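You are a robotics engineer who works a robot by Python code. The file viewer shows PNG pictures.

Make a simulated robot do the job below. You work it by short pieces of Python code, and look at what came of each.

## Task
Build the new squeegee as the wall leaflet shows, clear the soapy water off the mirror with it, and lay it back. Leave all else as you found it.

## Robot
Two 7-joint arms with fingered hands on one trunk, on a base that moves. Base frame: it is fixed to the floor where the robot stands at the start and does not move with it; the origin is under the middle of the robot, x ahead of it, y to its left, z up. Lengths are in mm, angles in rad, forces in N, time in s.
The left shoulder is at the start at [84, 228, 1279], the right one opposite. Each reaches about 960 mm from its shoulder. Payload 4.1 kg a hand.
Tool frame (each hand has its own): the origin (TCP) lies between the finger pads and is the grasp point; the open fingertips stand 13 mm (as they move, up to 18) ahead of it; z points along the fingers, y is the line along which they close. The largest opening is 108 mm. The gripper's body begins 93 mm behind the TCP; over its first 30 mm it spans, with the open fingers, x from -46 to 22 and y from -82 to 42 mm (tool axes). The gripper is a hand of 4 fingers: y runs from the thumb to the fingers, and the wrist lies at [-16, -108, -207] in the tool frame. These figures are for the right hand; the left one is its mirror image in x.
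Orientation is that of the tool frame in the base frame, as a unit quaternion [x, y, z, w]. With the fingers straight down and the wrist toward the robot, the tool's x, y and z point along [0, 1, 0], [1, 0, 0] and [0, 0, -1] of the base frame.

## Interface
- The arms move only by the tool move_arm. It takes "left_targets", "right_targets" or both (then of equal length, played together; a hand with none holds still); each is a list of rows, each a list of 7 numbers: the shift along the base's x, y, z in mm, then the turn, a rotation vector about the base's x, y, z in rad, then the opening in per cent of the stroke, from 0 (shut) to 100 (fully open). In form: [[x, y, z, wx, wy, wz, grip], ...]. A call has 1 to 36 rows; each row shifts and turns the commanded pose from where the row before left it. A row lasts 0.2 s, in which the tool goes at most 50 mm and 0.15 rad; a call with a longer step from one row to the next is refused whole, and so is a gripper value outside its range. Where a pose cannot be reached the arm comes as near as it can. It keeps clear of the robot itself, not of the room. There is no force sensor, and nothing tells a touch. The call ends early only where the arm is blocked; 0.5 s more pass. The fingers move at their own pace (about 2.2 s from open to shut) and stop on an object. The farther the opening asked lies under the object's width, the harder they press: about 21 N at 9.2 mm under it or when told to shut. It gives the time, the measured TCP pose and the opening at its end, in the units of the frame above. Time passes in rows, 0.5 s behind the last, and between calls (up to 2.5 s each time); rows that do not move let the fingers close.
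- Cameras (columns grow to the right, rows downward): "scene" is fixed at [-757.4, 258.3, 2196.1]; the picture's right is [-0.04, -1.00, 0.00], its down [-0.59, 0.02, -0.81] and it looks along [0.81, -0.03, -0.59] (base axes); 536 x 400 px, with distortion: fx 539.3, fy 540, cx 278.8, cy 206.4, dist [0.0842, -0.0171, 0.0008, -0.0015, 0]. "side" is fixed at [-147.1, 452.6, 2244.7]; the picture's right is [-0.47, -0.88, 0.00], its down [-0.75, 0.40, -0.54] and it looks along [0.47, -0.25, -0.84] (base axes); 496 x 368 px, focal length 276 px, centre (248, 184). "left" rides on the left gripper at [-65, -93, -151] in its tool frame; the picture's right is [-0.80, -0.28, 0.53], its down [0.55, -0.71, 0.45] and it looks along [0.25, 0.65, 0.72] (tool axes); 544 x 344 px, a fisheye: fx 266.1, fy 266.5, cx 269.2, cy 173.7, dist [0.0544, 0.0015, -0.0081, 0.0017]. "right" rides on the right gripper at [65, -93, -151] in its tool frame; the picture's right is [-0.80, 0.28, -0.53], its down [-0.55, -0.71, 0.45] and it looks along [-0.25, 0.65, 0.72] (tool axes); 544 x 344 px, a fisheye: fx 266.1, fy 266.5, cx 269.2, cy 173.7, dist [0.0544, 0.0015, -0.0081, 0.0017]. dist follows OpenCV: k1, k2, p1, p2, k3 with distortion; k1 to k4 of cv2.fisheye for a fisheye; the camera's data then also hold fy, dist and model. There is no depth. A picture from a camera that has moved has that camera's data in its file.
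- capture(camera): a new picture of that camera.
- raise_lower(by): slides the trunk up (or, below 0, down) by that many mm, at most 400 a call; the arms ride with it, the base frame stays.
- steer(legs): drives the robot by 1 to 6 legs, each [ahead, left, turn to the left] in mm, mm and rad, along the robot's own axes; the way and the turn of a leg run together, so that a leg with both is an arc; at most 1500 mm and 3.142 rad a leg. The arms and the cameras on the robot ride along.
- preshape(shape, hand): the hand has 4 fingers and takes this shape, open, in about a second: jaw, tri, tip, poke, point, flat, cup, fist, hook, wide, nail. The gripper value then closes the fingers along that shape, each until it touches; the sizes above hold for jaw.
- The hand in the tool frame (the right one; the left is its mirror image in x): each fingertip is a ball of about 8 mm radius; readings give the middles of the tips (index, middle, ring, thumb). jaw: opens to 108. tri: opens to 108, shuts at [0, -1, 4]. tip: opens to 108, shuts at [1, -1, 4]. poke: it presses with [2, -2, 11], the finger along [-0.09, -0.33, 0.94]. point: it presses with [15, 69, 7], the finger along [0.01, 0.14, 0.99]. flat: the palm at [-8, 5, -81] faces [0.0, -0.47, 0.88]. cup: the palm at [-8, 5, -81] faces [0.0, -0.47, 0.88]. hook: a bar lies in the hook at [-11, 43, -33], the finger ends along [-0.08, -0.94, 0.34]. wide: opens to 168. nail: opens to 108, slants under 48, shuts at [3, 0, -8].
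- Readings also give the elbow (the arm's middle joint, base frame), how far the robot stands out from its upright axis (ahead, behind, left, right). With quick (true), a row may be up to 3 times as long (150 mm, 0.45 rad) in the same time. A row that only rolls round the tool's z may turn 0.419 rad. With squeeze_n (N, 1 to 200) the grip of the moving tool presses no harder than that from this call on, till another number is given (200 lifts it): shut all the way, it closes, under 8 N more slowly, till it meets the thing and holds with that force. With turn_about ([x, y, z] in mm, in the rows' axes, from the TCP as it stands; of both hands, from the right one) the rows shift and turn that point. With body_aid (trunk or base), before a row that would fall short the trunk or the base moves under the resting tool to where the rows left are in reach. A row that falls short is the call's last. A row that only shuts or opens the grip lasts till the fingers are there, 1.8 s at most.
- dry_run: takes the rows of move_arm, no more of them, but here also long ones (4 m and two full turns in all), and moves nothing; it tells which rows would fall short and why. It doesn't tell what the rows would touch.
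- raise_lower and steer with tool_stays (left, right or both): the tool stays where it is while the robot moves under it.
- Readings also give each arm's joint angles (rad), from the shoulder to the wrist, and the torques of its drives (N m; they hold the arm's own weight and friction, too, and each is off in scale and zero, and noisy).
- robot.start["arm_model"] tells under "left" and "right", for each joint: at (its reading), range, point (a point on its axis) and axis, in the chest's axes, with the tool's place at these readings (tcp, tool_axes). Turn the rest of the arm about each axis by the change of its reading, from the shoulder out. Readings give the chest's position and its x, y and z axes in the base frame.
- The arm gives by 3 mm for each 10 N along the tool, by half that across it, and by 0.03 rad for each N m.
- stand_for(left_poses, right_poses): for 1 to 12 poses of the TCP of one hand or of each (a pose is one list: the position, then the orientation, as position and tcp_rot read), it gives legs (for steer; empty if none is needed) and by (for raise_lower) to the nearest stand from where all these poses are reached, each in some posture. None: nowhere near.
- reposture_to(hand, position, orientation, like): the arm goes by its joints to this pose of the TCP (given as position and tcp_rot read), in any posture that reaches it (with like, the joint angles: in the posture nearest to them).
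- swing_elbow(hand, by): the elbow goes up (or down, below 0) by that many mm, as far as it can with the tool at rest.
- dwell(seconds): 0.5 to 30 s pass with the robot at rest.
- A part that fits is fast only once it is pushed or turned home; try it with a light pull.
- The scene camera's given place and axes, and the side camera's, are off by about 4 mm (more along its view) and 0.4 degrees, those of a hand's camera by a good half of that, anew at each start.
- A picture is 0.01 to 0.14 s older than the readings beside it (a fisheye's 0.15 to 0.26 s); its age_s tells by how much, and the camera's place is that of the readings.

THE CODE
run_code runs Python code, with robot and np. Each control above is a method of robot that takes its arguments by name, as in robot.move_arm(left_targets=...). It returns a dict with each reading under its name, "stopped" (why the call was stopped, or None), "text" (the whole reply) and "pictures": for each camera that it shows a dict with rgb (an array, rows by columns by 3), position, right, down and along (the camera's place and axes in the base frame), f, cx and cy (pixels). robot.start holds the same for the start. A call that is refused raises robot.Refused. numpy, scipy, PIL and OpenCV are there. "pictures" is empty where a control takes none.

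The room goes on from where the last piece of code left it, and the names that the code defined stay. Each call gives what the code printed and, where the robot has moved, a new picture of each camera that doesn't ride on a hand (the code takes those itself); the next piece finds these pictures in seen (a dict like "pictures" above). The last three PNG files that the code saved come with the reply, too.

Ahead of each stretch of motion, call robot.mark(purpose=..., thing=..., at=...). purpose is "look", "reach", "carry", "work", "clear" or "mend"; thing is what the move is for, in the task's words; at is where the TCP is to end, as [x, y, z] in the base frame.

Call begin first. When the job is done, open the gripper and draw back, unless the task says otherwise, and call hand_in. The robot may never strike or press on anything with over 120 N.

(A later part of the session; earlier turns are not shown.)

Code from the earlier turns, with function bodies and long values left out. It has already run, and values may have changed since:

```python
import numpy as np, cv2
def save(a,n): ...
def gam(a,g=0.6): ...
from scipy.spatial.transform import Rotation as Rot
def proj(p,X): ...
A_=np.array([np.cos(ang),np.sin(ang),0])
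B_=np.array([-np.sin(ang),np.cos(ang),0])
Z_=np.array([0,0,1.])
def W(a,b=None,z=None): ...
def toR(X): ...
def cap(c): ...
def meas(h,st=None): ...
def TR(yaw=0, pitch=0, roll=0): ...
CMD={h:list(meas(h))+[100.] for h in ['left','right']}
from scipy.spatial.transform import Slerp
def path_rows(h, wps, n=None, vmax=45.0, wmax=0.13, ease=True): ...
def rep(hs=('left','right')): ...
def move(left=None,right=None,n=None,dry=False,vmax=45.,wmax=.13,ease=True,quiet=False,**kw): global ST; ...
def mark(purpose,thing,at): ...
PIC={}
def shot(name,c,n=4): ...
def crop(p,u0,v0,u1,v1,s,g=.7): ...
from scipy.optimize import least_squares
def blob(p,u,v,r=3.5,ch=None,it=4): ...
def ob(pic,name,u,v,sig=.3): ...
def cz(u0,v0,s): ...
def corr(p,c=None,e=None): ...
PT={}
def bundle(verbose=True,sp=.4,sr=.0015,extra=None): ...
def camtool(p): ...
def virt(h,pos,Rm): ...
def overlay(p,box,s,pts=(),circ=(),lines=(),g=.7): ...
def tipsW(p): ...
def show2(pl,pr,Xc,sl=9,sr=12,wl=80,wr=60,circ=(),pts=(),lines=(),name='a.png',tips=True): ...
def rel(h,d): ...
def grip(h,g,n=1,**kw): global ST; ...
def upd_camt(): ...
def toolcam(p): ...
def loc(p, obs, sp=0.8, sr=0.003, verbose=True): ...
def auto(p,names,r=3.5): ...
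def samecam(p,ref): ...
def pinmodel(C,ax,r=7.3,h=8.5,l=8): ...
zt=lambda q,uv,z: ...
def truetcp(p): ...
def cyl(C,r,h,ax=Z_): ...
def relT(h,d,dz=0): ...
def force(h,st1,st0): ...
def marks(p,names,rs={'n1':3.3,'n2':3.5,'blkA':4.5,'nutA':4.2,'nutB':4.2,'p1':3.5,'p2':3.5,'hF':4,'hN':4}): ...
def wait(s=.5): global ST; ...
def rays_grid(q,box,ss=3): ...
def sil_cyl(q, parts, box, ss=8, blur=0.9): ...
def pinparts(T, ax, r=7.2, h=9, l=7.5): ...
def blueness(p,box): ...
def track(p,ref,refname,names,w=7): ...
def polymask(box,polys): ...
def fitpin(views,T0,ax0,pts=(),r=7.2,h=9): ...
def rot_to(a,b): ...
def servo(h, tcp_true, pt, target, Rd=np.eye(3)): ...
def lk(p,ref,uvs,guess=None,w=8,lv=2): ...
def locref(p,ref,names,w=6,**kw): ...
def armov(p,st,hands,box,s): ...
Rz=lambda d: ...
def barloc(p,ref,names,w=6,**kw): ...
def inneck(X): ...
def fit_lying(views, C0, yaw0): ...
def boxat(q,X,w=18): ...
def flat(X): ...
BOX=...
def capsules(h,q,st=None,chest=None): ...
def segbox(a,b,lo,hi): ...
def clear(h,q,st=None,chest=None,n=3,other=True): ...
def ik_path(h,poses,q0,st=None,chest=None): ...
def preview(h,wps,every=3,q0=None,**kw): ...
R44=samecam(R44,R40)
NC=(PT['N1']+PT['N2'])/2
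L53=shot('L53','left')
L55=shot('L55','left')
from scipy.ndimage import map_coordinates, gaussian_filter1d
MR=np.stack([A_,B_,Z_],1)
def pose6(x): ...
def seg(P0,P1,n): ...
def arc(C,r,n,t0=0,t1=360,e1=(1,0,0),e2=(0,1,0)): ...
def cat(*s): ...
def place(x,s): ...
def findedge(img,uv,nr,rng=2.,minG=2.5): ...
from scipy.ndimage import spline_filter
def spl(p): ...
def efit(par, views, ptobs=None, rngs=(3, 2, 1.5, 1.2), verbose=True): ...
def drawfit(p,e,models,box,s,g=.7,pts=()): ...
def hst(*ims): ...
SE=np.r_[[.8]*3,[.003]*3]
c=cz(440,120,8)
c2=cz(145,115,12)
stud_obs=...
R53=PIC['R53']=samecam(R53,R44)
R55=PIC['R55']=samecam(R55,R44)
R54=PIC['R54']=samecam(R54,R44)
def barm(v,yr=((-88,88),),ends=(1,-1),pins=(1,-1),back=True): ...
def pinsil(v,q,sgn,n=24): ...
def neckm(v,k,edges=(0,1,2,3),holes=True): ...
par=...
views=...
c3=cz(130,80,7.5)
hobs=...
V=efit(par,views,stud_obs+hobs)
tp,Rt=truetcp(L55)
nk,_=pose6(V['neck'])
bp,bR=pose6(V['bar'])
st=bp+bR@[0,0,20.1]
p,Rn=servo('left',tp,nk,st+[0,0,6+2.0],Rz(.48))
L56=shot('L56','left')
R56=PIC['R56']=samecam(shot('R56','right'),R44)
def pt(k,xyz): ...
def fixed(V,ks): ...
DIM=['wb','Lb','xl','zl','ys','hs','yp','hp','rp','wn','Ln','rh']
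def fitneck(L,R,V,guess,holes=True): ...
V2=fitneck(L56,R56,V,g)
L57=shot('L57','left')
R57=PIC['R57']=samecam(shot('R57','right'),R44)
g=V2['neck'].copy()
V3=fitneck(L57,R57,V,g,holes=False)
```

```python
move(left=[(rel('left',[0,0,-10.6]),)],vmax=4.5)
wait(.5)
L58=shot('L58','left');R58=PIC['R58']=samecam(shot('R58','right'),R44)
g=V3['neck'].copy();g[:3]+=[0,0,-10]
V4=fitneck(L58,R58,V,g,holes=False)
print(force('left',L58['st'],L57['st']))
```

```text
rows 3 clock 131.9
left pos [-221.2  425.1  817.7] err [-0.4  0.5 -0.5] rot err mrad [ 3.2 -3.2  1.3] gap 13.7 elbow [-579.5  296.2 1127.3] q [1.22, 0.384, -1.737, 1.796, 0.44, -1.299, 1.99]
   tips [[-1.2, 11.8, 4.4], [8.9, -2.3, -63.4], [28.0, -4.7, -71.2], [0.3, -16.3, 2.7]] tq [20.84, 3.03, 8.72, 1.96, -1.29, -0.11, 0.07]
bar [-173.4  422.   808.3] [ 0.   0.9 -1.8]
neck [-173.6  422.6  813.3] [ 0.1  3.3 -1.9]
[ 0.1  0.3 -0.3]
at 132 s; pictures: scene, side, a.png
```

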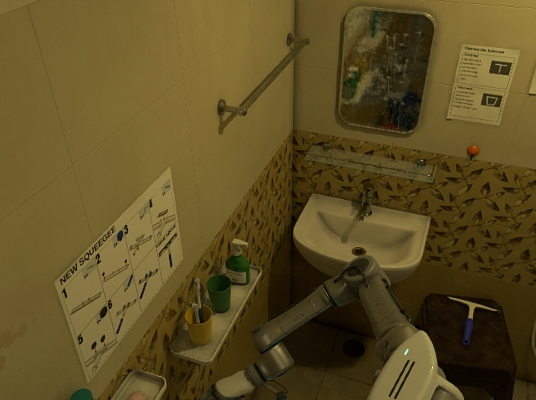

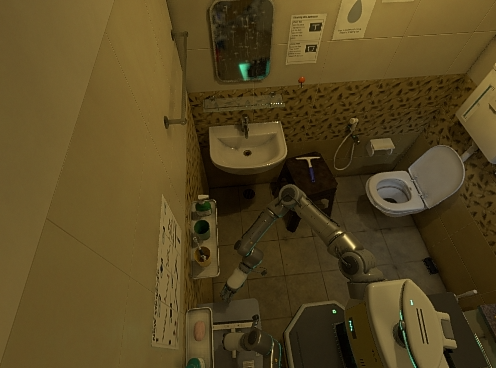

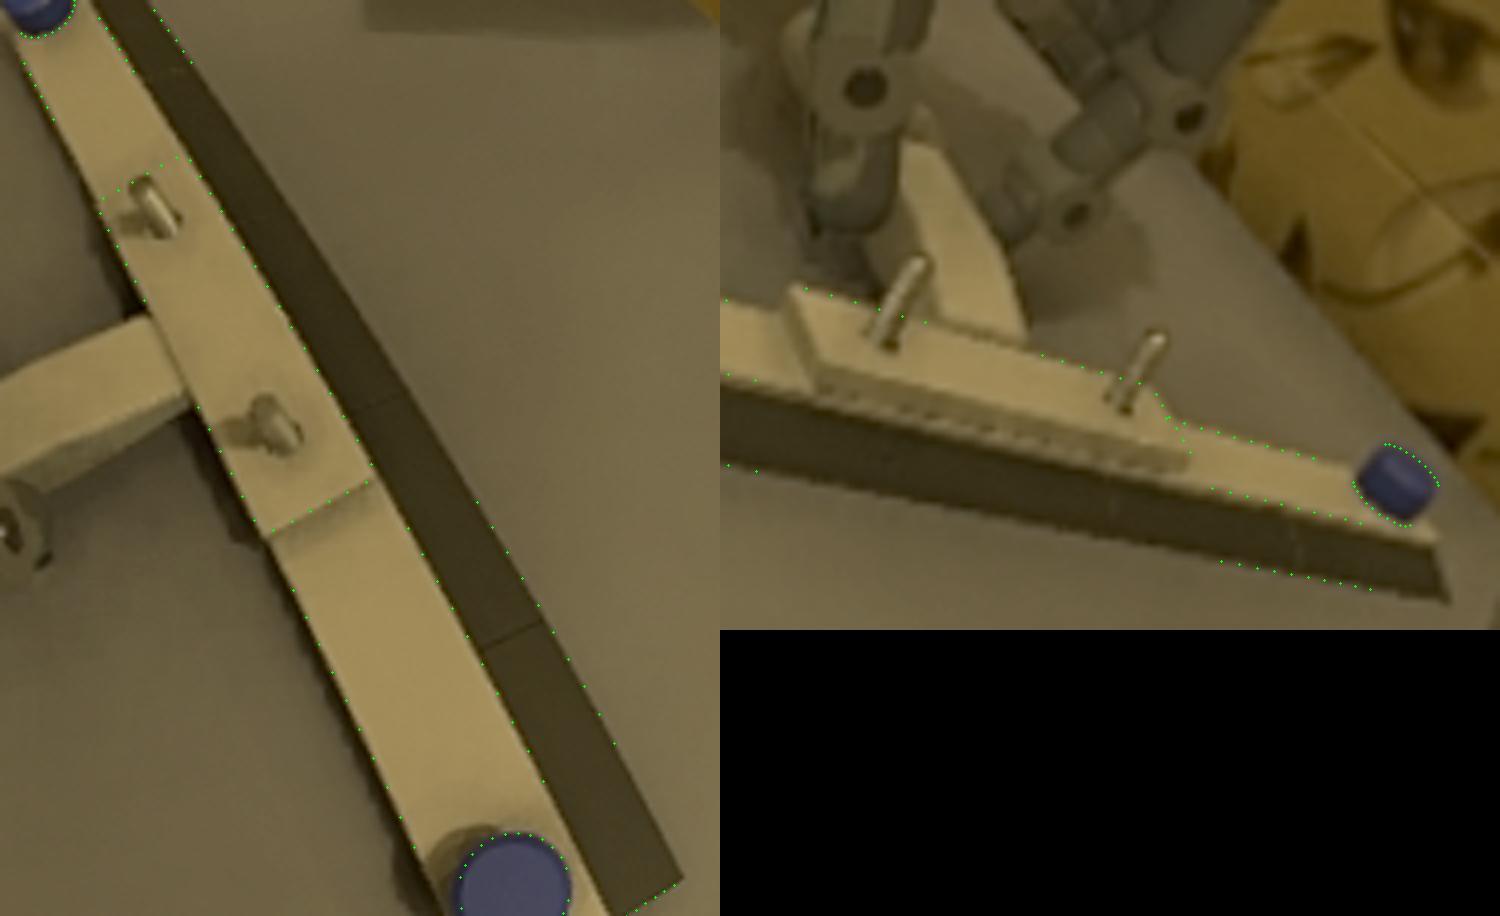

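```python
PC=(PT['p1']+PT['p2'])/2;print(toR(PC))
mark('clear','neck on the bar',rel('left',[0,0,25]))
grip('left',27)
mark('reach','metal plate',W(-271.2,322,799))
move(left=[(rel('left',[0,0,26]),),(W(-271.2,322,840),TR(.8))],vmax=32)
ST=robot.preshape(shape='nail',hand='left');CMD['left'][2]=100
move(left=[(W(-271.2,322,818),TR(.8),25)],n=7)
wait(.5)
L59=shot('L59','left');R59=PIC['R59']=samecam(shot('R59','right'),R44)
save(hst(gam(L59['rgb'],.7),gam(R59['rgb'],.7)),'b.png')
move(left=[(W(-271.2,322,845),),(W(-173,422,845),TR(-92)),(W(-173,422,815),TR(-92))],dry=True)
```

```text
[-268.7  321.8  803.8]
left pos [-220.9  425.   818.1] err [-0.2  0.4 -0.1] rot err mrad [ 5.2 -2.9  1.4] gap 30.7 elbow [-583.   294.4 1128. ] q [1.22, 0.384, -1.737, 1.796, 0.44, -1.299, 1.99]
   tips [[-0.2, 22.0, 3.9], [9.1, -4.3, -53.2], [27.5, -7.4, -60.9], [1.0, -23.3, 2.2]] tq [20.88, 3.32, 8.61, 1.76, -1.24, -0.13, 0.08]
rows 6 clock 135.7
left pos [-272.1  322.8  839.8] err [-0.9  0.8 -0.2] rot err mrad [-2.  -0.4  0.6] gap 30.7 elbow [-610.2  289.8 1123.1] q [1.196, 0.454, -1.794, 2.161, 0.405, -1.627, 2.14]
   tips [[-0.2, 22.0, 3.9], [8.8, -4.0, -50.3], [26.5, -7.9, -60.1], [1.0, -23.3, 2.2]] tq [18.85, 2.43, 7.96, 2.97, -1.21, -0.28, 0.02]
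rows 7 clock 138.6
left pos [-271.7  320.5  818.5] err [-0.5 -1.5  0.5] rot err mrad [-2.  -0.4  0.6] gap 29.5 elbow [-609.7  283.9 1113.2] q [1.173, 0.438, -1.827, 2.117, 0.372, -1.599, 2.149]
   tips [[-1.6, 17.8, -9.2], [9.2, -3.5, -52.7], [26.8, -8.2, -61.0], [0.5, -24.9, -8.8]] tq [18.26, 3.31, 7.69, 3.52, -1.19, -0.31, 0.03]
16 rows; every row is in reach
left fingertips at the last pose, as now bent (base frame): [[19.0, 445.0, 823.0], [1.0, 466.0, 866.0], [5.0, 484.0, 875.0], [-19.0, 465.0, 824.0]]
at 139 s; pictures: scene, side, b.png
```

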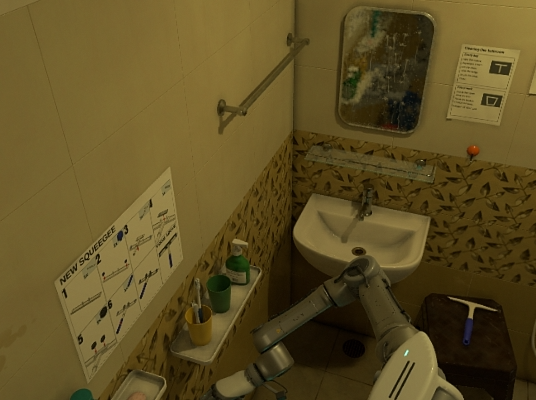

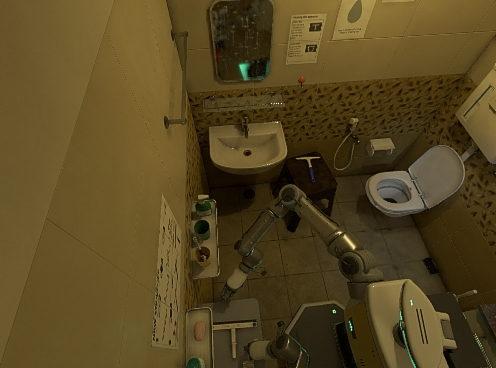

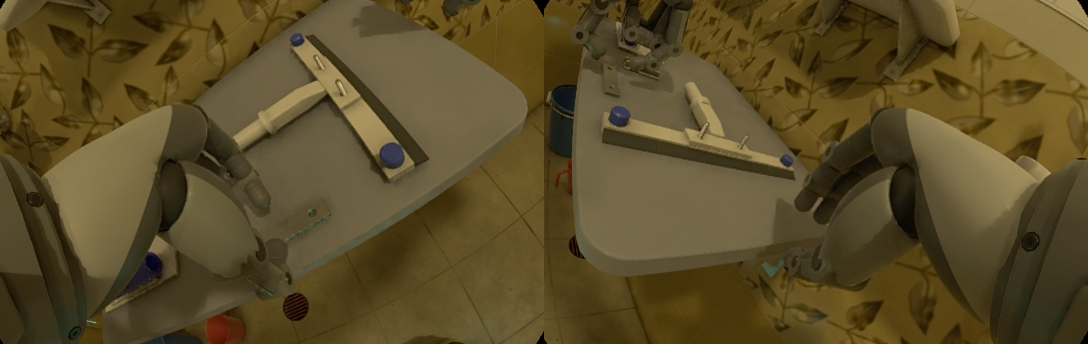

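```python
save(hst(crop(L59,220,150,360,310,5),crop(R59,20,20,140,110,6)),'a.png')
save(hst(crop(L59,225,20,435,190,4),crop(R59,130,70,230,170,6)),'b.png')
o=preview('left',[(W(-271.2,322,845),),(W(-173,422,845),TR(-92)),(W(-173,422,815),TR(-92))])
```

```text
0 [1.2, 0.45, -1.8, 2.14, 0.4, -1.61, 2.14] err 0.001 [-608.  290. 1122.] [(88, 'palm', 'table'), (125, 'flange', 'table'), (153, 'elbow', 'tap')]
3 [1.27, 0.5, -1.84, 2.11, 0.36, -1.33, 1.9] err 0.000 [-619.  299. 1156.] [(98, 'palm', 'table'), (134, 'flange', 'table'), (138, 'palm', 'soapshelf')]
6 [1.35, 0.53, -1.88, 2.0, 0.36, -0.94, 1.61] err 0.000 [-622.  305. 1186.] [(98, 'palm', 'table'), (119, 'palm', 'soapshelf'), (126, 'flange', 'soapshelf')]
9 [1.46, 0.51, -1.96, 1.85, 0.46, -0.53, 1.31] err 0.000 [-602.  315. 1222.] [(89, 'flange', 'soapshelf'), (89, 'wrist', 'soapshelf'), (96, 'palm', 'soapshelf')]
12 [1.64, 0.38, -2.17, 1.63, 0.65, -0.05, 1.04] err 0.000 [-537.  323. 1275.] [(27, 'wrist', 'soapshelf'), (39, 'flange', 'soapshelf'), (44, 'wrist', 'bottle')]
15 [1.67, 0.24, -2.33, 1.43, 0.69, 0.22, 0.96] err 0.000 [-487.  321. 1266.] [(-4, 'wrist', 'soapshelf'), (12, 'flange', 'soapshelf'), (24, 'wrist', 'bottle')]
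at 139 s; pictures: a.png, b.png
```

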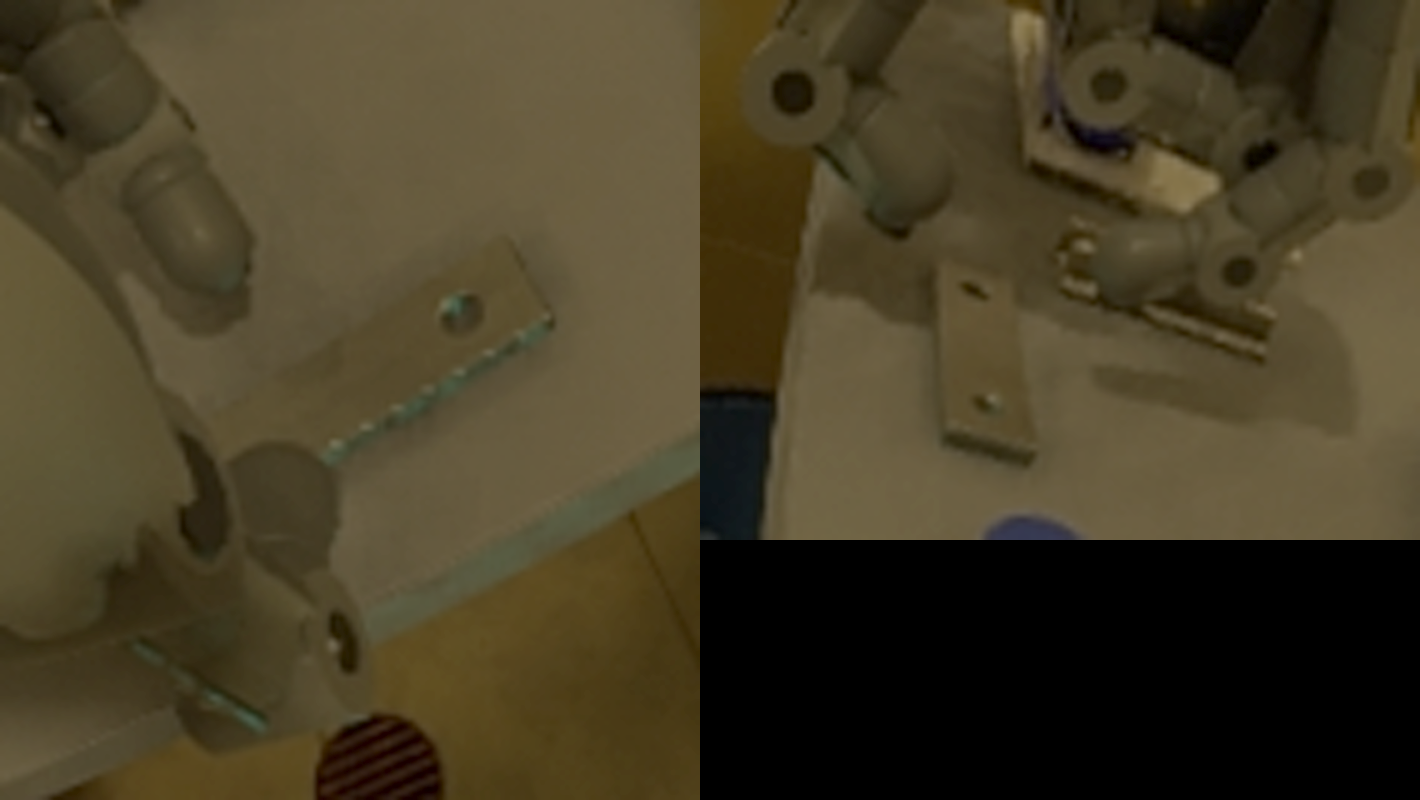

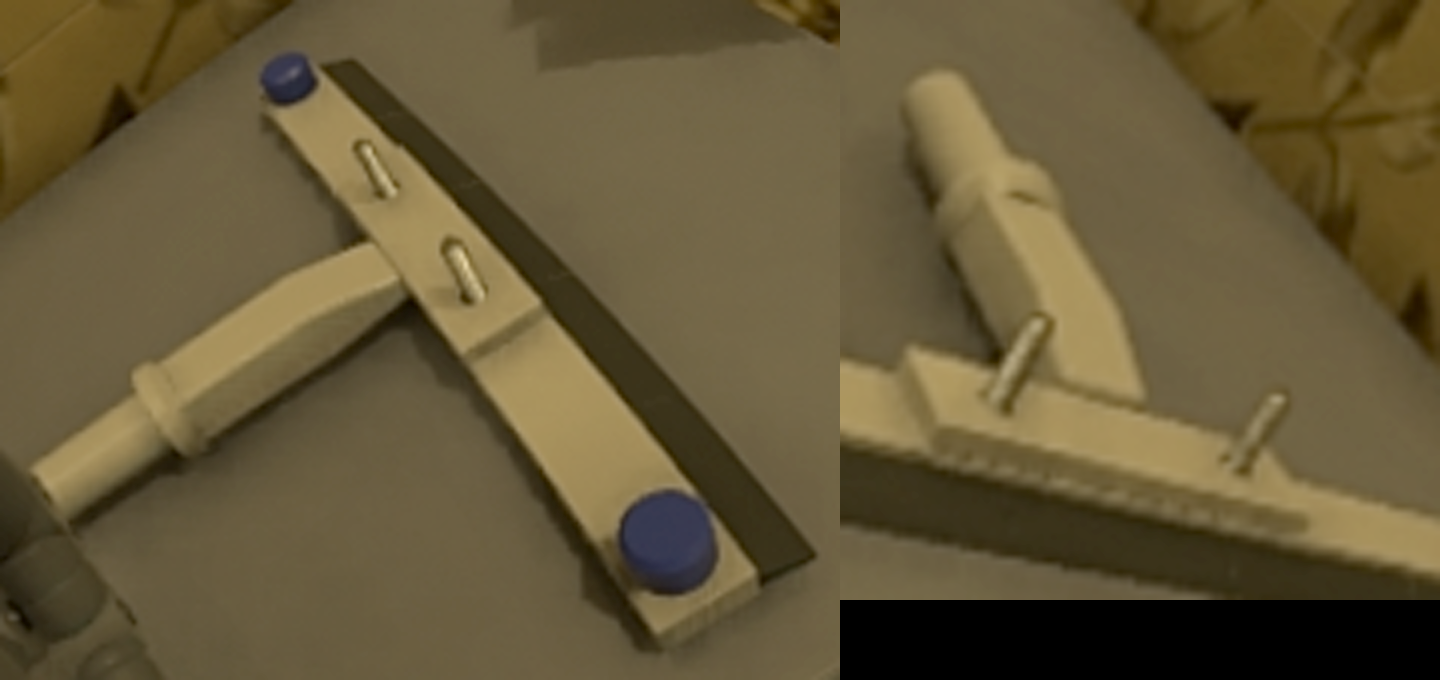

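```python
def platem(v,k='plate',sides=(1,-1),yr=(-32,32),ends=(1,-1),holes=(1,-1)):
    w=v['wp']/2;L=v['Lp']/2;n=int((yr[1]-yr[0])/4)+2
    S=[seg((s*w,yr[0],0),(s*w,yr[1],0),n) for s in sides]+[seg((-w+2,e*L,0),(w-2,e*L,0),5) for e in ends]+[arc((0,s*24.1,0),v['rph'],12) for s in holes]
    return place(v[k],cat(*S))
# plate frame: y along the plate; y points to -a now (so that it points to +b after the quarter turn)
par=dict(plate=(np.r_[toR(PC),0,0,np.radians(90.8)],np.r_[1,1,.2,.002,.002,.02]),wp=(16.,.5),Lp=(70.,1),rph=(3.15,.2),eL=(np.zeros(6),SE*1.3),eR=(V['eR'],SE*.1),
  bar=(V4['bar'],np.r_[1,1,.2,.001,.02,.01]),**fixed(V,DIM))
views=[(L59,'eL',lambda v:cat(platem(v,sides=(1,),yr=(-32,-12),ends=(-1,),holes=(-1,)),barm(v,((-88,-45),(60,88))),pinsil(v,corr(L59),1),pinsil(v,corr(L59),-1))),
 (R59,'eR',lambda v:cat(platem(v,sides=(1,),ends=(1,),holes=()),barm(v,((-80,-45),(55,85)),ends=(-1,)),pinsil(v,corr(R59),1),pinsil(v,corr(R59),-1)))]
c=cz(20,20,6)
hobs=[(R59,'eR',pt('plate',(0,24.1,0)),c(974-700,290),.3),(R59,'eR',pt('plate',(0,-24.1,0)),c(988-700,403),.3)]
V5=efit(par,views,hobs,verbose=False)
for k in('bar','plate'): print(k,V5[k][:3].round(2),np.degrees(V5[k][3:]).round(2))
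print(V5['wp'],V5['Lp'],V5['rph'])
L59['e']=V5['eL'];tp,Rt=truetcp(L59);print('tcp',toR(tp),'plate in tool',Rt.T@(pose6(V5['plate'])[0]-tp))
save(hst(drawfit(L59,V5['eL'],[platem(V5)[0]],(220,150,360,310),5),drawfit(R59,V5['eR'],[platem(V5)[0]],(20,20,140,110),6)),'a.png')
o=preview('left',[(W(-271.2,322,845),),(W(-173,422,845),TR(-92,0,8)),(W(-173,422,818),TR(-92,0,8))])
print(robot.start['arm_model']['left'])
```

```text
bar [-173.5  422.1  808.3] [ 0.1  1.2 -1.9]
plate [-268.4  322.6  803.9] [-0. -0. 91.]
16.253853319289334 70.01555834519644 3.253449169034797
tcp [-269.8  322.6  816.6] plate in tool [-1.4 -0.  12.6]
0 [1.2, 0.45, -1.8, 2.14, 0.4, -1.61, 2.14] err 0.001 [-608.  290. 1122.] [(88, 'palm', 'table'), (125, 'flange', 'table'), (153, 'elbow', 'tap')]
3 [1.28, 0.49, -1.85, 2.11, 0.35, -1.36, 1.91] err 0.000 [-613.  300. 1156.] [(98, 'palm', 'table'), (134, 'flange', 'table'), (139, 'palm', 'soapshelf')]
6 [1.35, 0.51, -1.9, 2.01, 0.31, -1.01, 1.64] err 0.000 [-614.  307. 1186.] [(99, 'palm', 'table'), (122, 'palm', 'soapshelf'), (133, 'flange', 'soapshelf')]
9 [1.44, 0.5, -1.96, 1.87, 0.34, -0.64, 1.37] err 0.000 [-600.  315. 1217.] [(99, 'palm', 'table'), (102, 'flange', 'soapshelf'), (106, 'palm', 'soapshelf')]
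12 [1.57, 0.42, -2.09, 1.69, 0.43, -0.23, 1.11] err 0.000 [-559.  322. 1254.] [(56, 'wrist', 'soapshelf'), (62, 'flange', 'soapshelf'), (73, 'wrist', 'bottle')]
15 [1.59, 0.32, -2.19, 1.52, 0.45, -0.0, 1.0] err 0.001 [-524.  323. 1247.] [(27, 'wrist', 'soapshelf'), (40, 'flange', 'soapshelf'), (49, 'wrist', 'bottle')]
{'at': [2.43386, 1.21527, -1.81759, 2.21779, 1.68023, -1.19869, 1.45159], 'range': [[-1.15192, 2.96706], [-0.40143, 2.56563], [-2.56563, 2.56563], [0.03491, 2.51327], [-2.86234, 2.86234], [-2.00713, 2.00713], [-3.00197, 3.00197]], 'point': [[66.1, 166.7, 0.4], [80.1, 229.0, 36.9], [125.4, 300.4, 114.7], [252.6, 445.1, 303.7], [308.1, 349.8, 301.8], [428.9, 150.0, 291.4], [462.2, 149.9, 247.6]], 'axis': [[0.0009, -0.9556, -0.2947], [-0.7618, -0.1916, 0.6188], [-0.3941, -0.6211, -0.6775], [0.6132, 0.3714, -0.6972], [-0.3087, 0.9251, 0.2213], [-0.7897, -0.1196, -0.6017], [-0.6061, 0.0006, 0.7954]], 'slides': [False, False, False, False, False, False, False], 'tcp': [538.2, 133.6, 85.0], 'tool_axes': [[-0.0002, 1.0, -0.0009], [1.0, 0.0002, 0.0054], [0.0054, -0.0009, -1.0]]}
at 139 s; pictures: a.png
```

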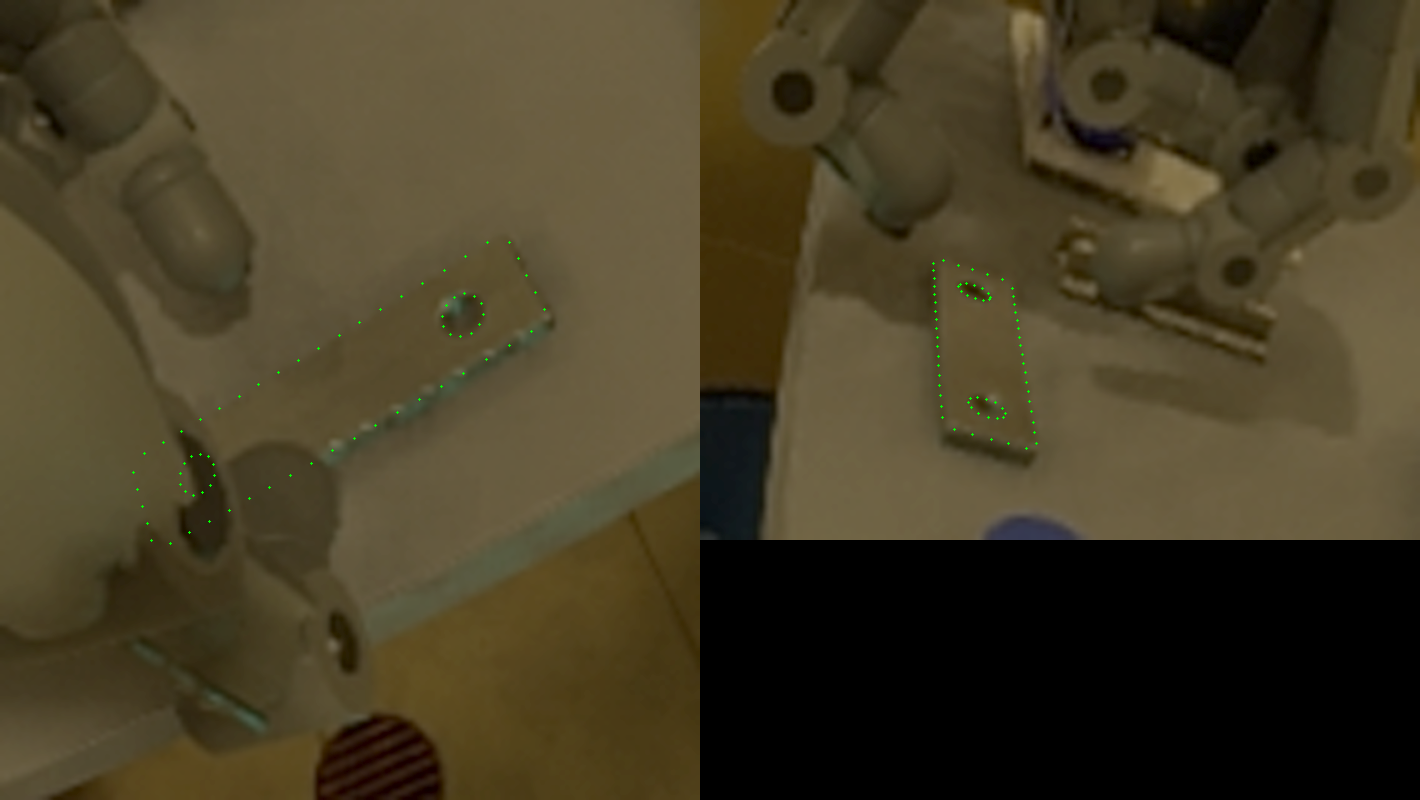

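```python
print(ST['left_fingertips'],ST['left_finger_gap'])
move(left=[(rel('left',[0,0,-18.0]),TR(1.0),24)],vmax=6)
print(force('left',ST,L59['st']))
grip('left',0,squeeze_n=6)
wait(.8)
L60=shot('L60','left');R60=PIC['R60']=samecam(shot('R60','right'),R44)
print(ST['left_fingertips'],ST['left_finger_gap'],force('left',ST,L59['st']))
save(hst(crop(L60,220,150,360,310,5),crop(R60,20,20,140,110,6)),'a.png')
```

```text
[[-2.3, 21.1, -8.6], [8.9, -4.3, -52.0], [26.8, -7.9, -60.5], [-0.2, -21.8, -9.9]] 27.5
rows 3 clock 140.1
left pos [-270.1  322.9  799.7] err [ 1.1  0.9 -0.3] rot err mrad [-2.  -0.4 -2.8] gap 26.9 elbow [-608.5  284.6 1104.1] q [1.145, 0.428, -1.843, 2.075, 0.34, -1.573, 2.147]
   tips [[-2.3, 19.2, -7.6], [8.9, -4.3, -52.0], [26.8, -7.9, -60.5], [-0.2, -21.8, -9.9]] tq [17.13, 2.68, 6.97, 3.05, -0.87, -0.02, 0.03]
[-0.8  0.1  2.9]
left pos [-269.9  322.8  800. ] err [1.3 0.8 0. ] rot err mrad [ 0.4 -2.  -2.8] gap 12.8 elbow [-608.5  284.6 1104.1] q [1.145, 0.428, -1.843, 2.075, 0.339, -1.574, 2.147]
   tips [[-3.0, 13.9, -8.0], [8.9, -4.3, -52.0], [26.8, -7.9, -60.5], [-2.0, -14.4, -9.2]] tq [16.68, 1.84, 6.47, 3.08, -0.81, 0.03, 0.03]
[[-3.1, 13.2, -8.2], [8.7, -4.6, -55.9], [27.3, -7.6, -64.8], [-1.0, -12.9, -9.1]] 11.8 [-0.5  0.7  2.9]
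at 142 s; pictures: scene, side, a.png
```

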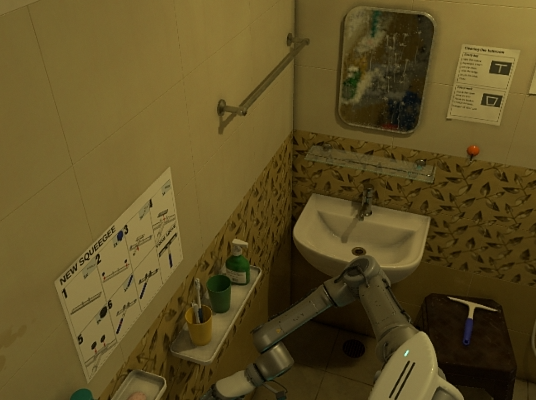

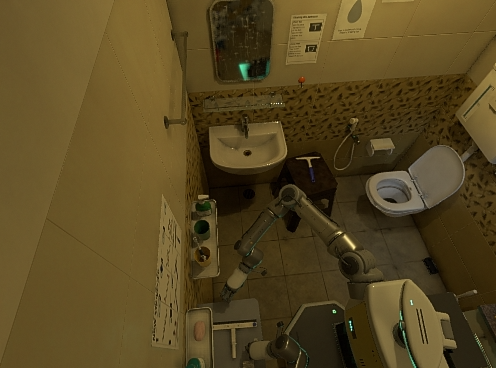

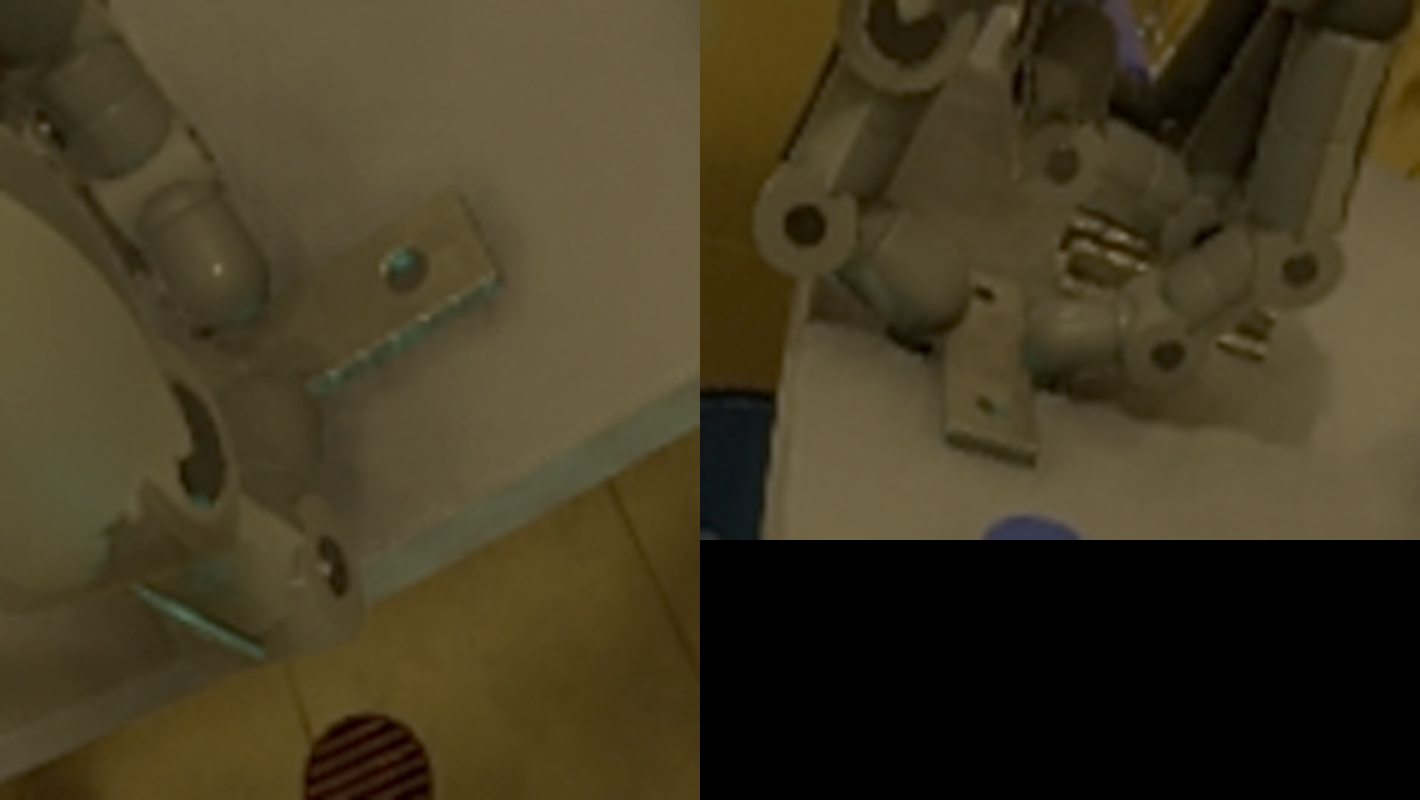

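```python
mark('carry','metal plate onto the studs',W(-173,422,820))
move(left=[(rel('left',[0,0,22]),)],n=4)
wait(.5)
L61=shot('L61','left');R61=PIC['R61']=samecam(shot('R61','right'),R44)
print(ST['left_fingertips'],ST['left_finger_gap'])
save(hst(crop(L61,220,150,360,310,5),crop(R61,20,10,140,110,6)),'a.png')
```

```text
rows 4 clock 142.9
left pos [-270.8  321.2  821.9] err [ 0.4 -0.8 -0.1] rot err mrad [-2.  -0.4 -2.8] gap 10.8 elbow [-611.4  285.4 1113.6] q [1.173, 0.44, -1.82, 2.121, 0.374, -1.6, 2.145]
   tips [[-3.1, 13.2, -8.2], [8.9, -1.1, -63.5], [26.3, -4.9, -71.3], [-2.1, -12.0, -9.4]] tq [18.6, 2.53, 7.9, 3.06, -1.18, -0.37, 0.06]
[[-3.1, 13.2, -8.2], [8.9, -1.1, -63.5], [26.3, -4.9, -71.3], [-2.1, -12.0, -9.4]] 10.8
at 143 s; pictures: scene, side, a.png
```

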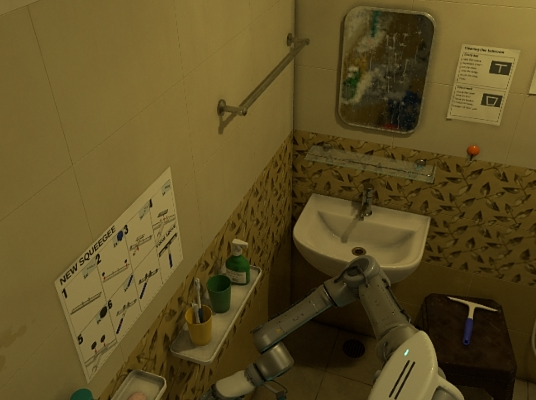

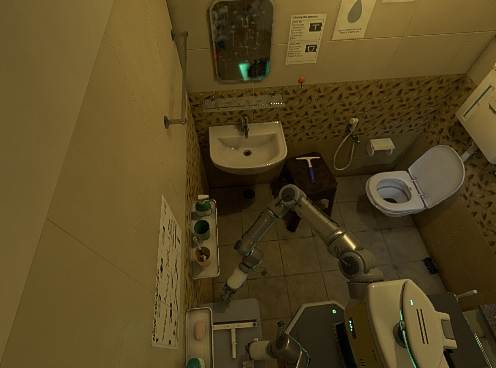

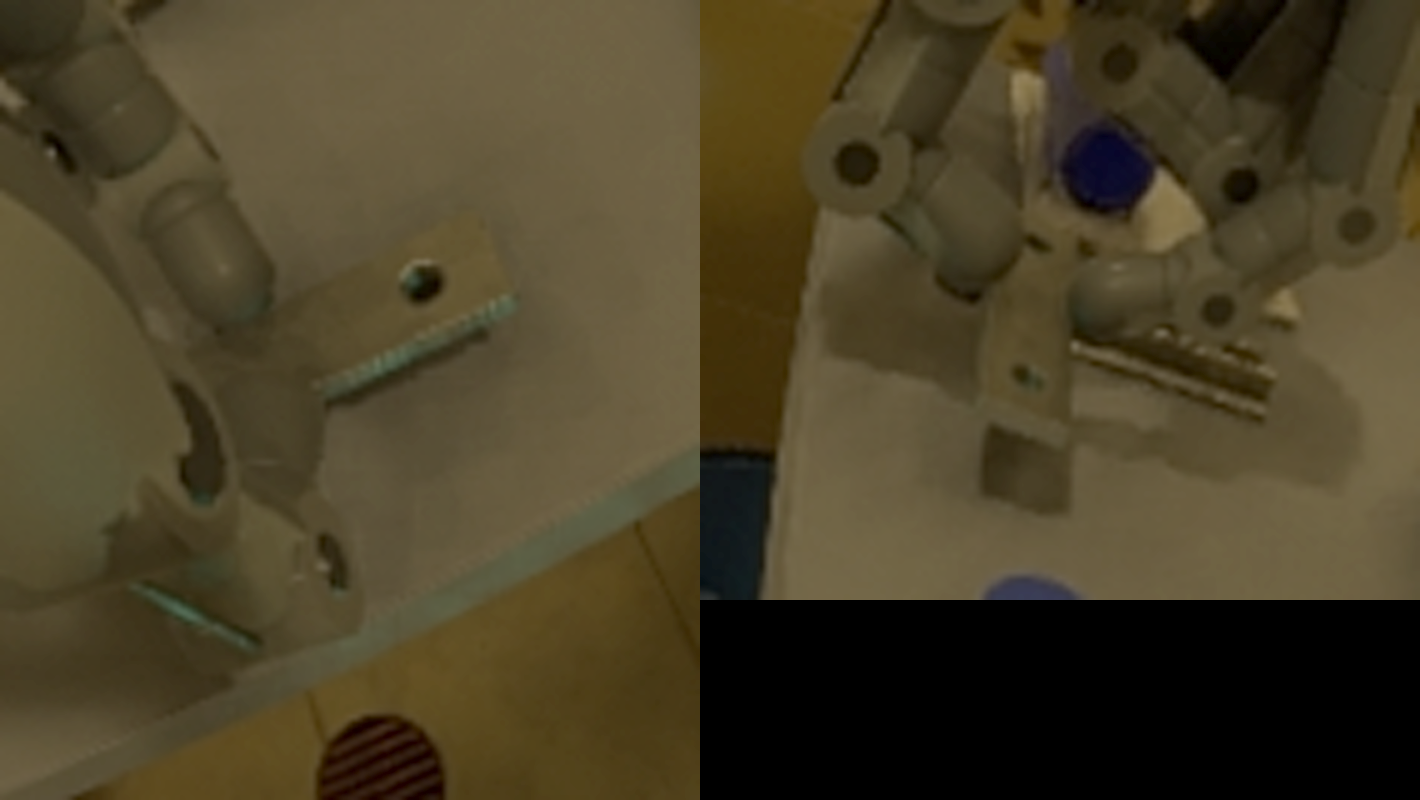

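```python
PD=['wp','Lp','rph'];V.update({k:V5[k] for k in PD})
par=dict(plate=(np.r_[-268.4,322.3,824,0,0,np.radians(88)],np.r_[2,2,3,.1,.1,.1]),eL=(np.zeros(6),SE*1.5),eR=(V['eR'],SE*.1),bar=(V5['bar'],np.r_[.3,.3,.2,.001,.01,.003]),**fixed(V,DIM+PD))
views=[(L61,'eL',lambda v:cat(platem(v,sides=(1,),yr=(-32,-12),ends=(-1,),holes=(-1,)),barm(v,((-88,-45),(60,88))),pinsil(v,corr(L61),1),pinsil(v,corr(L61),-1))),
 (R61,'eR',lambda v:cat(barm(v,((-80,-45),(55,85)),ends=(-1,)),pinsil(v,corr(R61),1),pinsil(v,corr(R61),-1)))]
c=cz(20,10,6);cl=cz(220,150,5)
hobs=[(R61,'eR',pt('plate',(0,24.1,0)),c(339,244),.3),(R61,'eR',pt('plate',(0,-24.1,0)),c(327,376),.3),
 (L61,'eL',pt('plate',(0,-24.1,0)),cl(421,281),.3),(L61,'eL',pt('plate',(8,-35,0)),cl(472,208),.5),(L61,'eL',pt('plate',(-8,-35,0)),cl(514,292),.5),
 (R61,'eR',pt('plate',(8,-35,0)),c(366,428),.6),(R61,'eR',pt('plate',(-8,-35,0)),c(278,400),.6)]
V6=efit(par,views,hobs,rngs=(.5,2,1.5,1.2),verbose=False)
def inhand(v,k,L):
    L['e']=v['eL'];tp,Rt=truetcp(L);p,R=pose6(v[k])
    print(k,v[k][:3].round(2),'axes(room) y',toR(R[:,1]).round(3).tolist(),'z',toR(R[:,2]).round(3).tolist(),'| tcp',toR(tp),'in tool',Rt.T@(p-tp))
    return Rt.T@(p-tp),Rt.T@R
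PH=inhand(V6,'plate',L61)
save(hst(drawfit(L61,V6['eL'],[platem(V6)[0]],(220,150,360,310),5),drawfit(R61,V6['eR'],[platem(V6)[0]],(20,10,140,110),6)),'a.png')
```

```text
plate [-268.1  324.3  823.8] axes(room) y [-0.99, 0.037, 0.135] z [0.139, 0.142, 0.98] | tcp [-269.6  323.2  819.8] in tool [-1.6  1.2 -4. ]
at 143 s; pictures: a.png
```

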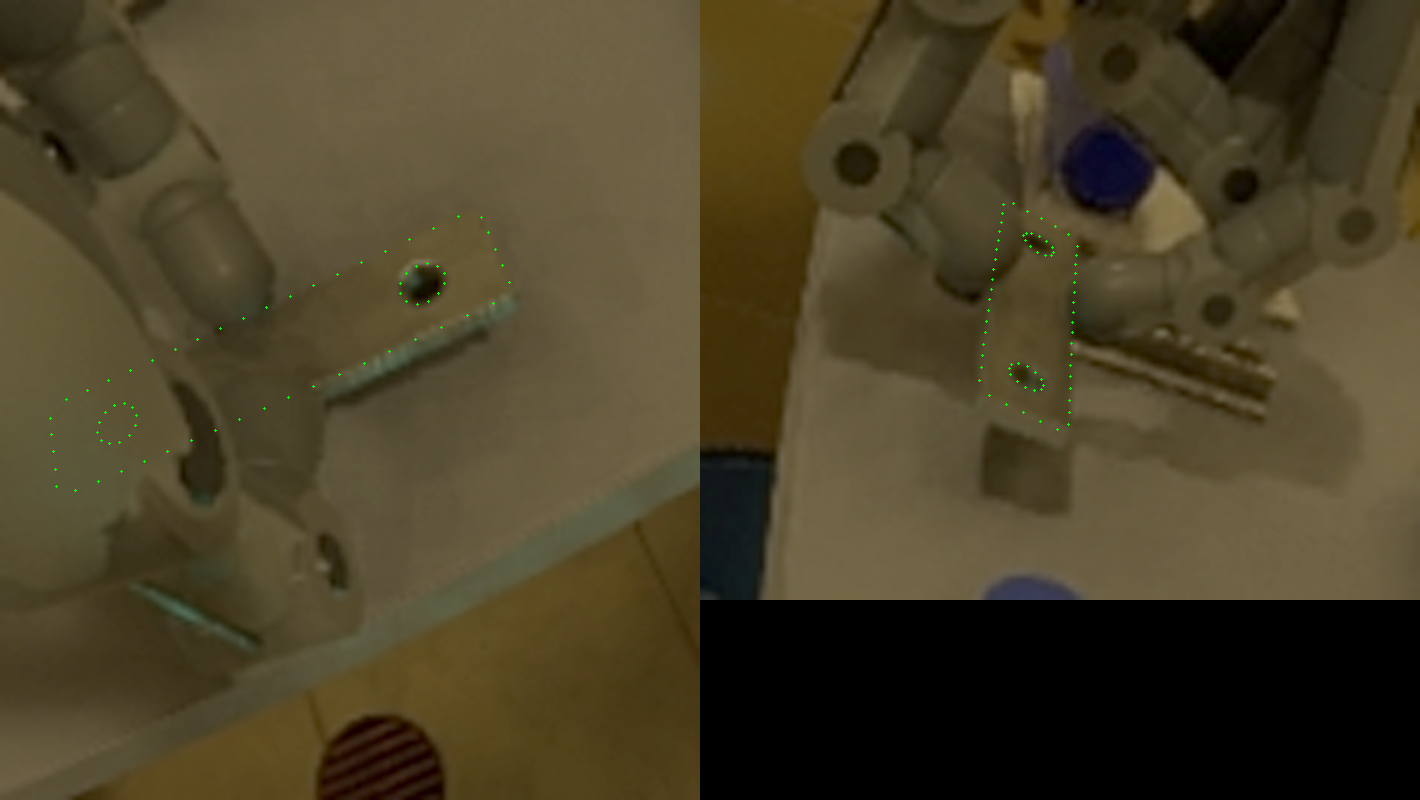

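```python
bp,bR=pose6(V5['bar']);print(np.degrees(V5['bar'][3:]))
def plate_cmd(tau,roll,zc,PH=PH,L=L61,dxy=(0,0)):
    # plate top-centre pose with the near hole on the near stud's axis; tau = far end up
    Rp=Rz(-1.9)@MR@Rot.from_rotvec([np.radians(tau),0,0]).as_matrix()@Rot.from_rotvec([0,np.radians(roll),0]).as_matrix()
    sn=bp+bR@[0,-24.1,20.1];hn=sn+[0,0,zc]+W(*dxy,0)   # middle of the near hole (2 mm under the top face)
    pc=hn-Rp@[0,-24.1,-2]
    Rt=Rp@PH[1].T;t=pc-Rt@PH[0]
    tp,Rtrue=truetcp(L);return CMD['left'][0]+(t-tp),Rt@Rtrue.T@CMD['left'][1]
for tau,roll in((8,2),(10,2),(12,2),(14,2)):
    p,Rn=plate_cmd(tau,roll,-8)
    o=ik_path('left',[(W(-220,370,850),TR(-45)),(p,Rn)],ST['left_joint angles'])
    print(tau,toR(p),toR(Rn[:,2]).round(2).tolist(),'wrist',toR(p+Rn@[16,-108,-207]),clear('left',o[-1][0]),o[-1][1])
print(BOX)
```

```text
[ 0.1  1.2 -1.9]
8 [-175.2  422.   823.8] [0.11, -0.0, -0.99] wrist [-305.8  437.5 1017.4] [(2, 'wrist', 'soapshelf'), (17, 'flange', 'soapshelf'), (27, 'wrist', 'bottle')] 0.00019697131493482325
10 [-175.2  421.9  824.6] [0.11, 0.03, -0.99] wrist [-306.   430.7 1018.5] [(8, 'wrist', 'soapshelf'), (23, 'flange', 'soapshelf'), (32, 'wrist', 'bottle')] 0.00014719826387628624
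12 [-175.3  421.9  825.5] [0.11, 0.07, -0.99] wrist [-306.3  423.8 1019.4] [(15, 'wrist', 'soapshelf'), (30, 'flange', 'soapshelf'), (38, 'wrist', 'bottle')] 0.00010888814086987016
14 [-175.3  421.7  826.4] [0.12, 0.1, -0.99] wrist [-306.5  416.9 1020.1] [(22, 'wrist', 'soapshelf'), (36, 'flange', 'soapshelf'), (45, 'wrist', 'bottle')] 8.00840013588792e-05
{'table': ([-560, 290, 765], [-62, 590, 800]), 'lwall': ([-2000, 587, 0], [1200, 900, 2500]), 'fwall': ([1120, -1300, 0], [1400, 900, 2500]), 'soapshelf': ([-378, 488, 1035], [-125, 590, 1072]), 'bottle': ([-365, 505, 1060], [-290, 570, 1262]), 'cupshelf': ([18, 458, 940], [420, 590, 978]), 'cups': ([60, 485, 970], [400, 575, 1170]), 'tap': ([-760, 503, 1015], [-503, 590, 1070]), 'rail': ([430, 495, 1505], [1045, 590, 1540]), 'glass': ([1005, -5, 1038], [1125, 500, 1075]), 'basin': ([730, -10, 640], [1125, 500, 830]), 'stool': ([590, -480, 0], [1060, 10, 470]), 'mirror': ([1095, 90, 1175], [1125, 412, 1645])}
at 143 s; pictures: none, as the robot has not moved
```

```python
p,Rn=plate_cmd(13,2,9);print(toR(p))
Rm=Slerp([0,1],Rot.from_matrix([CMD['left'][1],Rn]))
wps=[(rel('left',[8,8,22]),Rm(.08).as_matrix()),(W(-205,385,852),Rm(.7).as_matrix()),(p+W(0,-3,8),Rn),(p,Rn)]
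o=preview('left',wps,vmax=20,wmax=.11)
move(left=wps,vmax=20,wmax=.11)
wait(.6)
L62=shot('L62','left');R62=PIC['R62']=samecam(shot('R62','right'),R44)
print(ST['left_fingertips'],ST['left_finger_gap'])
save(hst(crop(L62,220,130,380,310,4.5),crop(R62,130,60,260,185,6)),'a.png')
S=cap('side');save(crop(S,170,280,330,368,7),'b.png')
```

```text
[-175.3  421.8  843. ]
0 [1.19, 0.45, -1.82, 2.11, 0.38, -1.57, 2.11] err 0.000 [-608.  288. 1122.] [(82, 'palm', 'table'), (118, 'flange', 'table'), (155, 'elbow', 'tap')]
3 [1.27, 0.5, -1.85, 2.1, 0.31, -1.33, 1.91] err 0.000 [-619.  297. 1156.] [(99, 'palm', 'table'), (133, 'flange', 'table'), (139, 'palm', 'soapshelf')]
6 [1.32, 0.53, -1.89, 2.03, 0.25, -1.01, 1.7] err 0.000 [-627.  301. 1179.] [(102, 'palm', 'table'), (124, 'palm', 'soapshelf'), (134, 'flange', 'table')]
9 [1.38, 0.54, -1.93, 1.91, 0.23, -0.67, 1.5] err 0.000 [-624.  306. 1202.] [(105, 'palm', 'table'), (109, 'palm', 'soapshelf'), (111, 'flange', 'soapshelf')]
12 [1.46, 0.51, -2.0, 1.75, 0.25, -0.3, 1.3] err 0.000 [-603.  313. 1225.] [(75, 'wrist', 'soapshelf'), (78, 'flange', 'soapshelf'), (88, 'palm', 'soapshelf')]
15 [1.54, 0.42, -2.09, 1.53, 0.26, 0.07, 1.15] err 0.000 [-564.  320. 1242.] [(23, 'wrist', 'soapshelf'), (33, 'flange', 'soapshelf'), (40, 'wrist', 'bottle')]
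16 [1.52, 0.41, -2.09, 1.51, 0.26, 0.08, 1.15] err 0.000 [-563.  319. 1235.] [(20, 'wrist', 'soapshelf'), (31, 'flange', 'soapshelf'), (38, 'wrist', 'bottle')]
rows 17 clock 147.2
left pos [-175.4  422.7  843.5] err [-0.1  0.9  0.5] rot err mrad [-4.7  2.9 -1.2] gap 10.8 elbow [-567.5  318.7 1237. ] q [1.525, 0.419, -2.093, 1.538, 0.297, 0.063, 1.112]
   tips [[-3.1, 13.2, -8.2], [8.9, -1.1, -63.5], [26.3, -4.9, -71.3], [-2.1, -12.0, -9.4]] tq [23.4, 5.86, 8.31, -1.49, 0.0, 0.4, 0.04]
[[-3.1, 13.2, -8.2], [8.9, -1.1, -63.5], [26.3, -4.9, -71.3], [-2.1, -12.0, -9.4]] 10.8
at 148 s; pictures: scene, side, a.png, b.png
```

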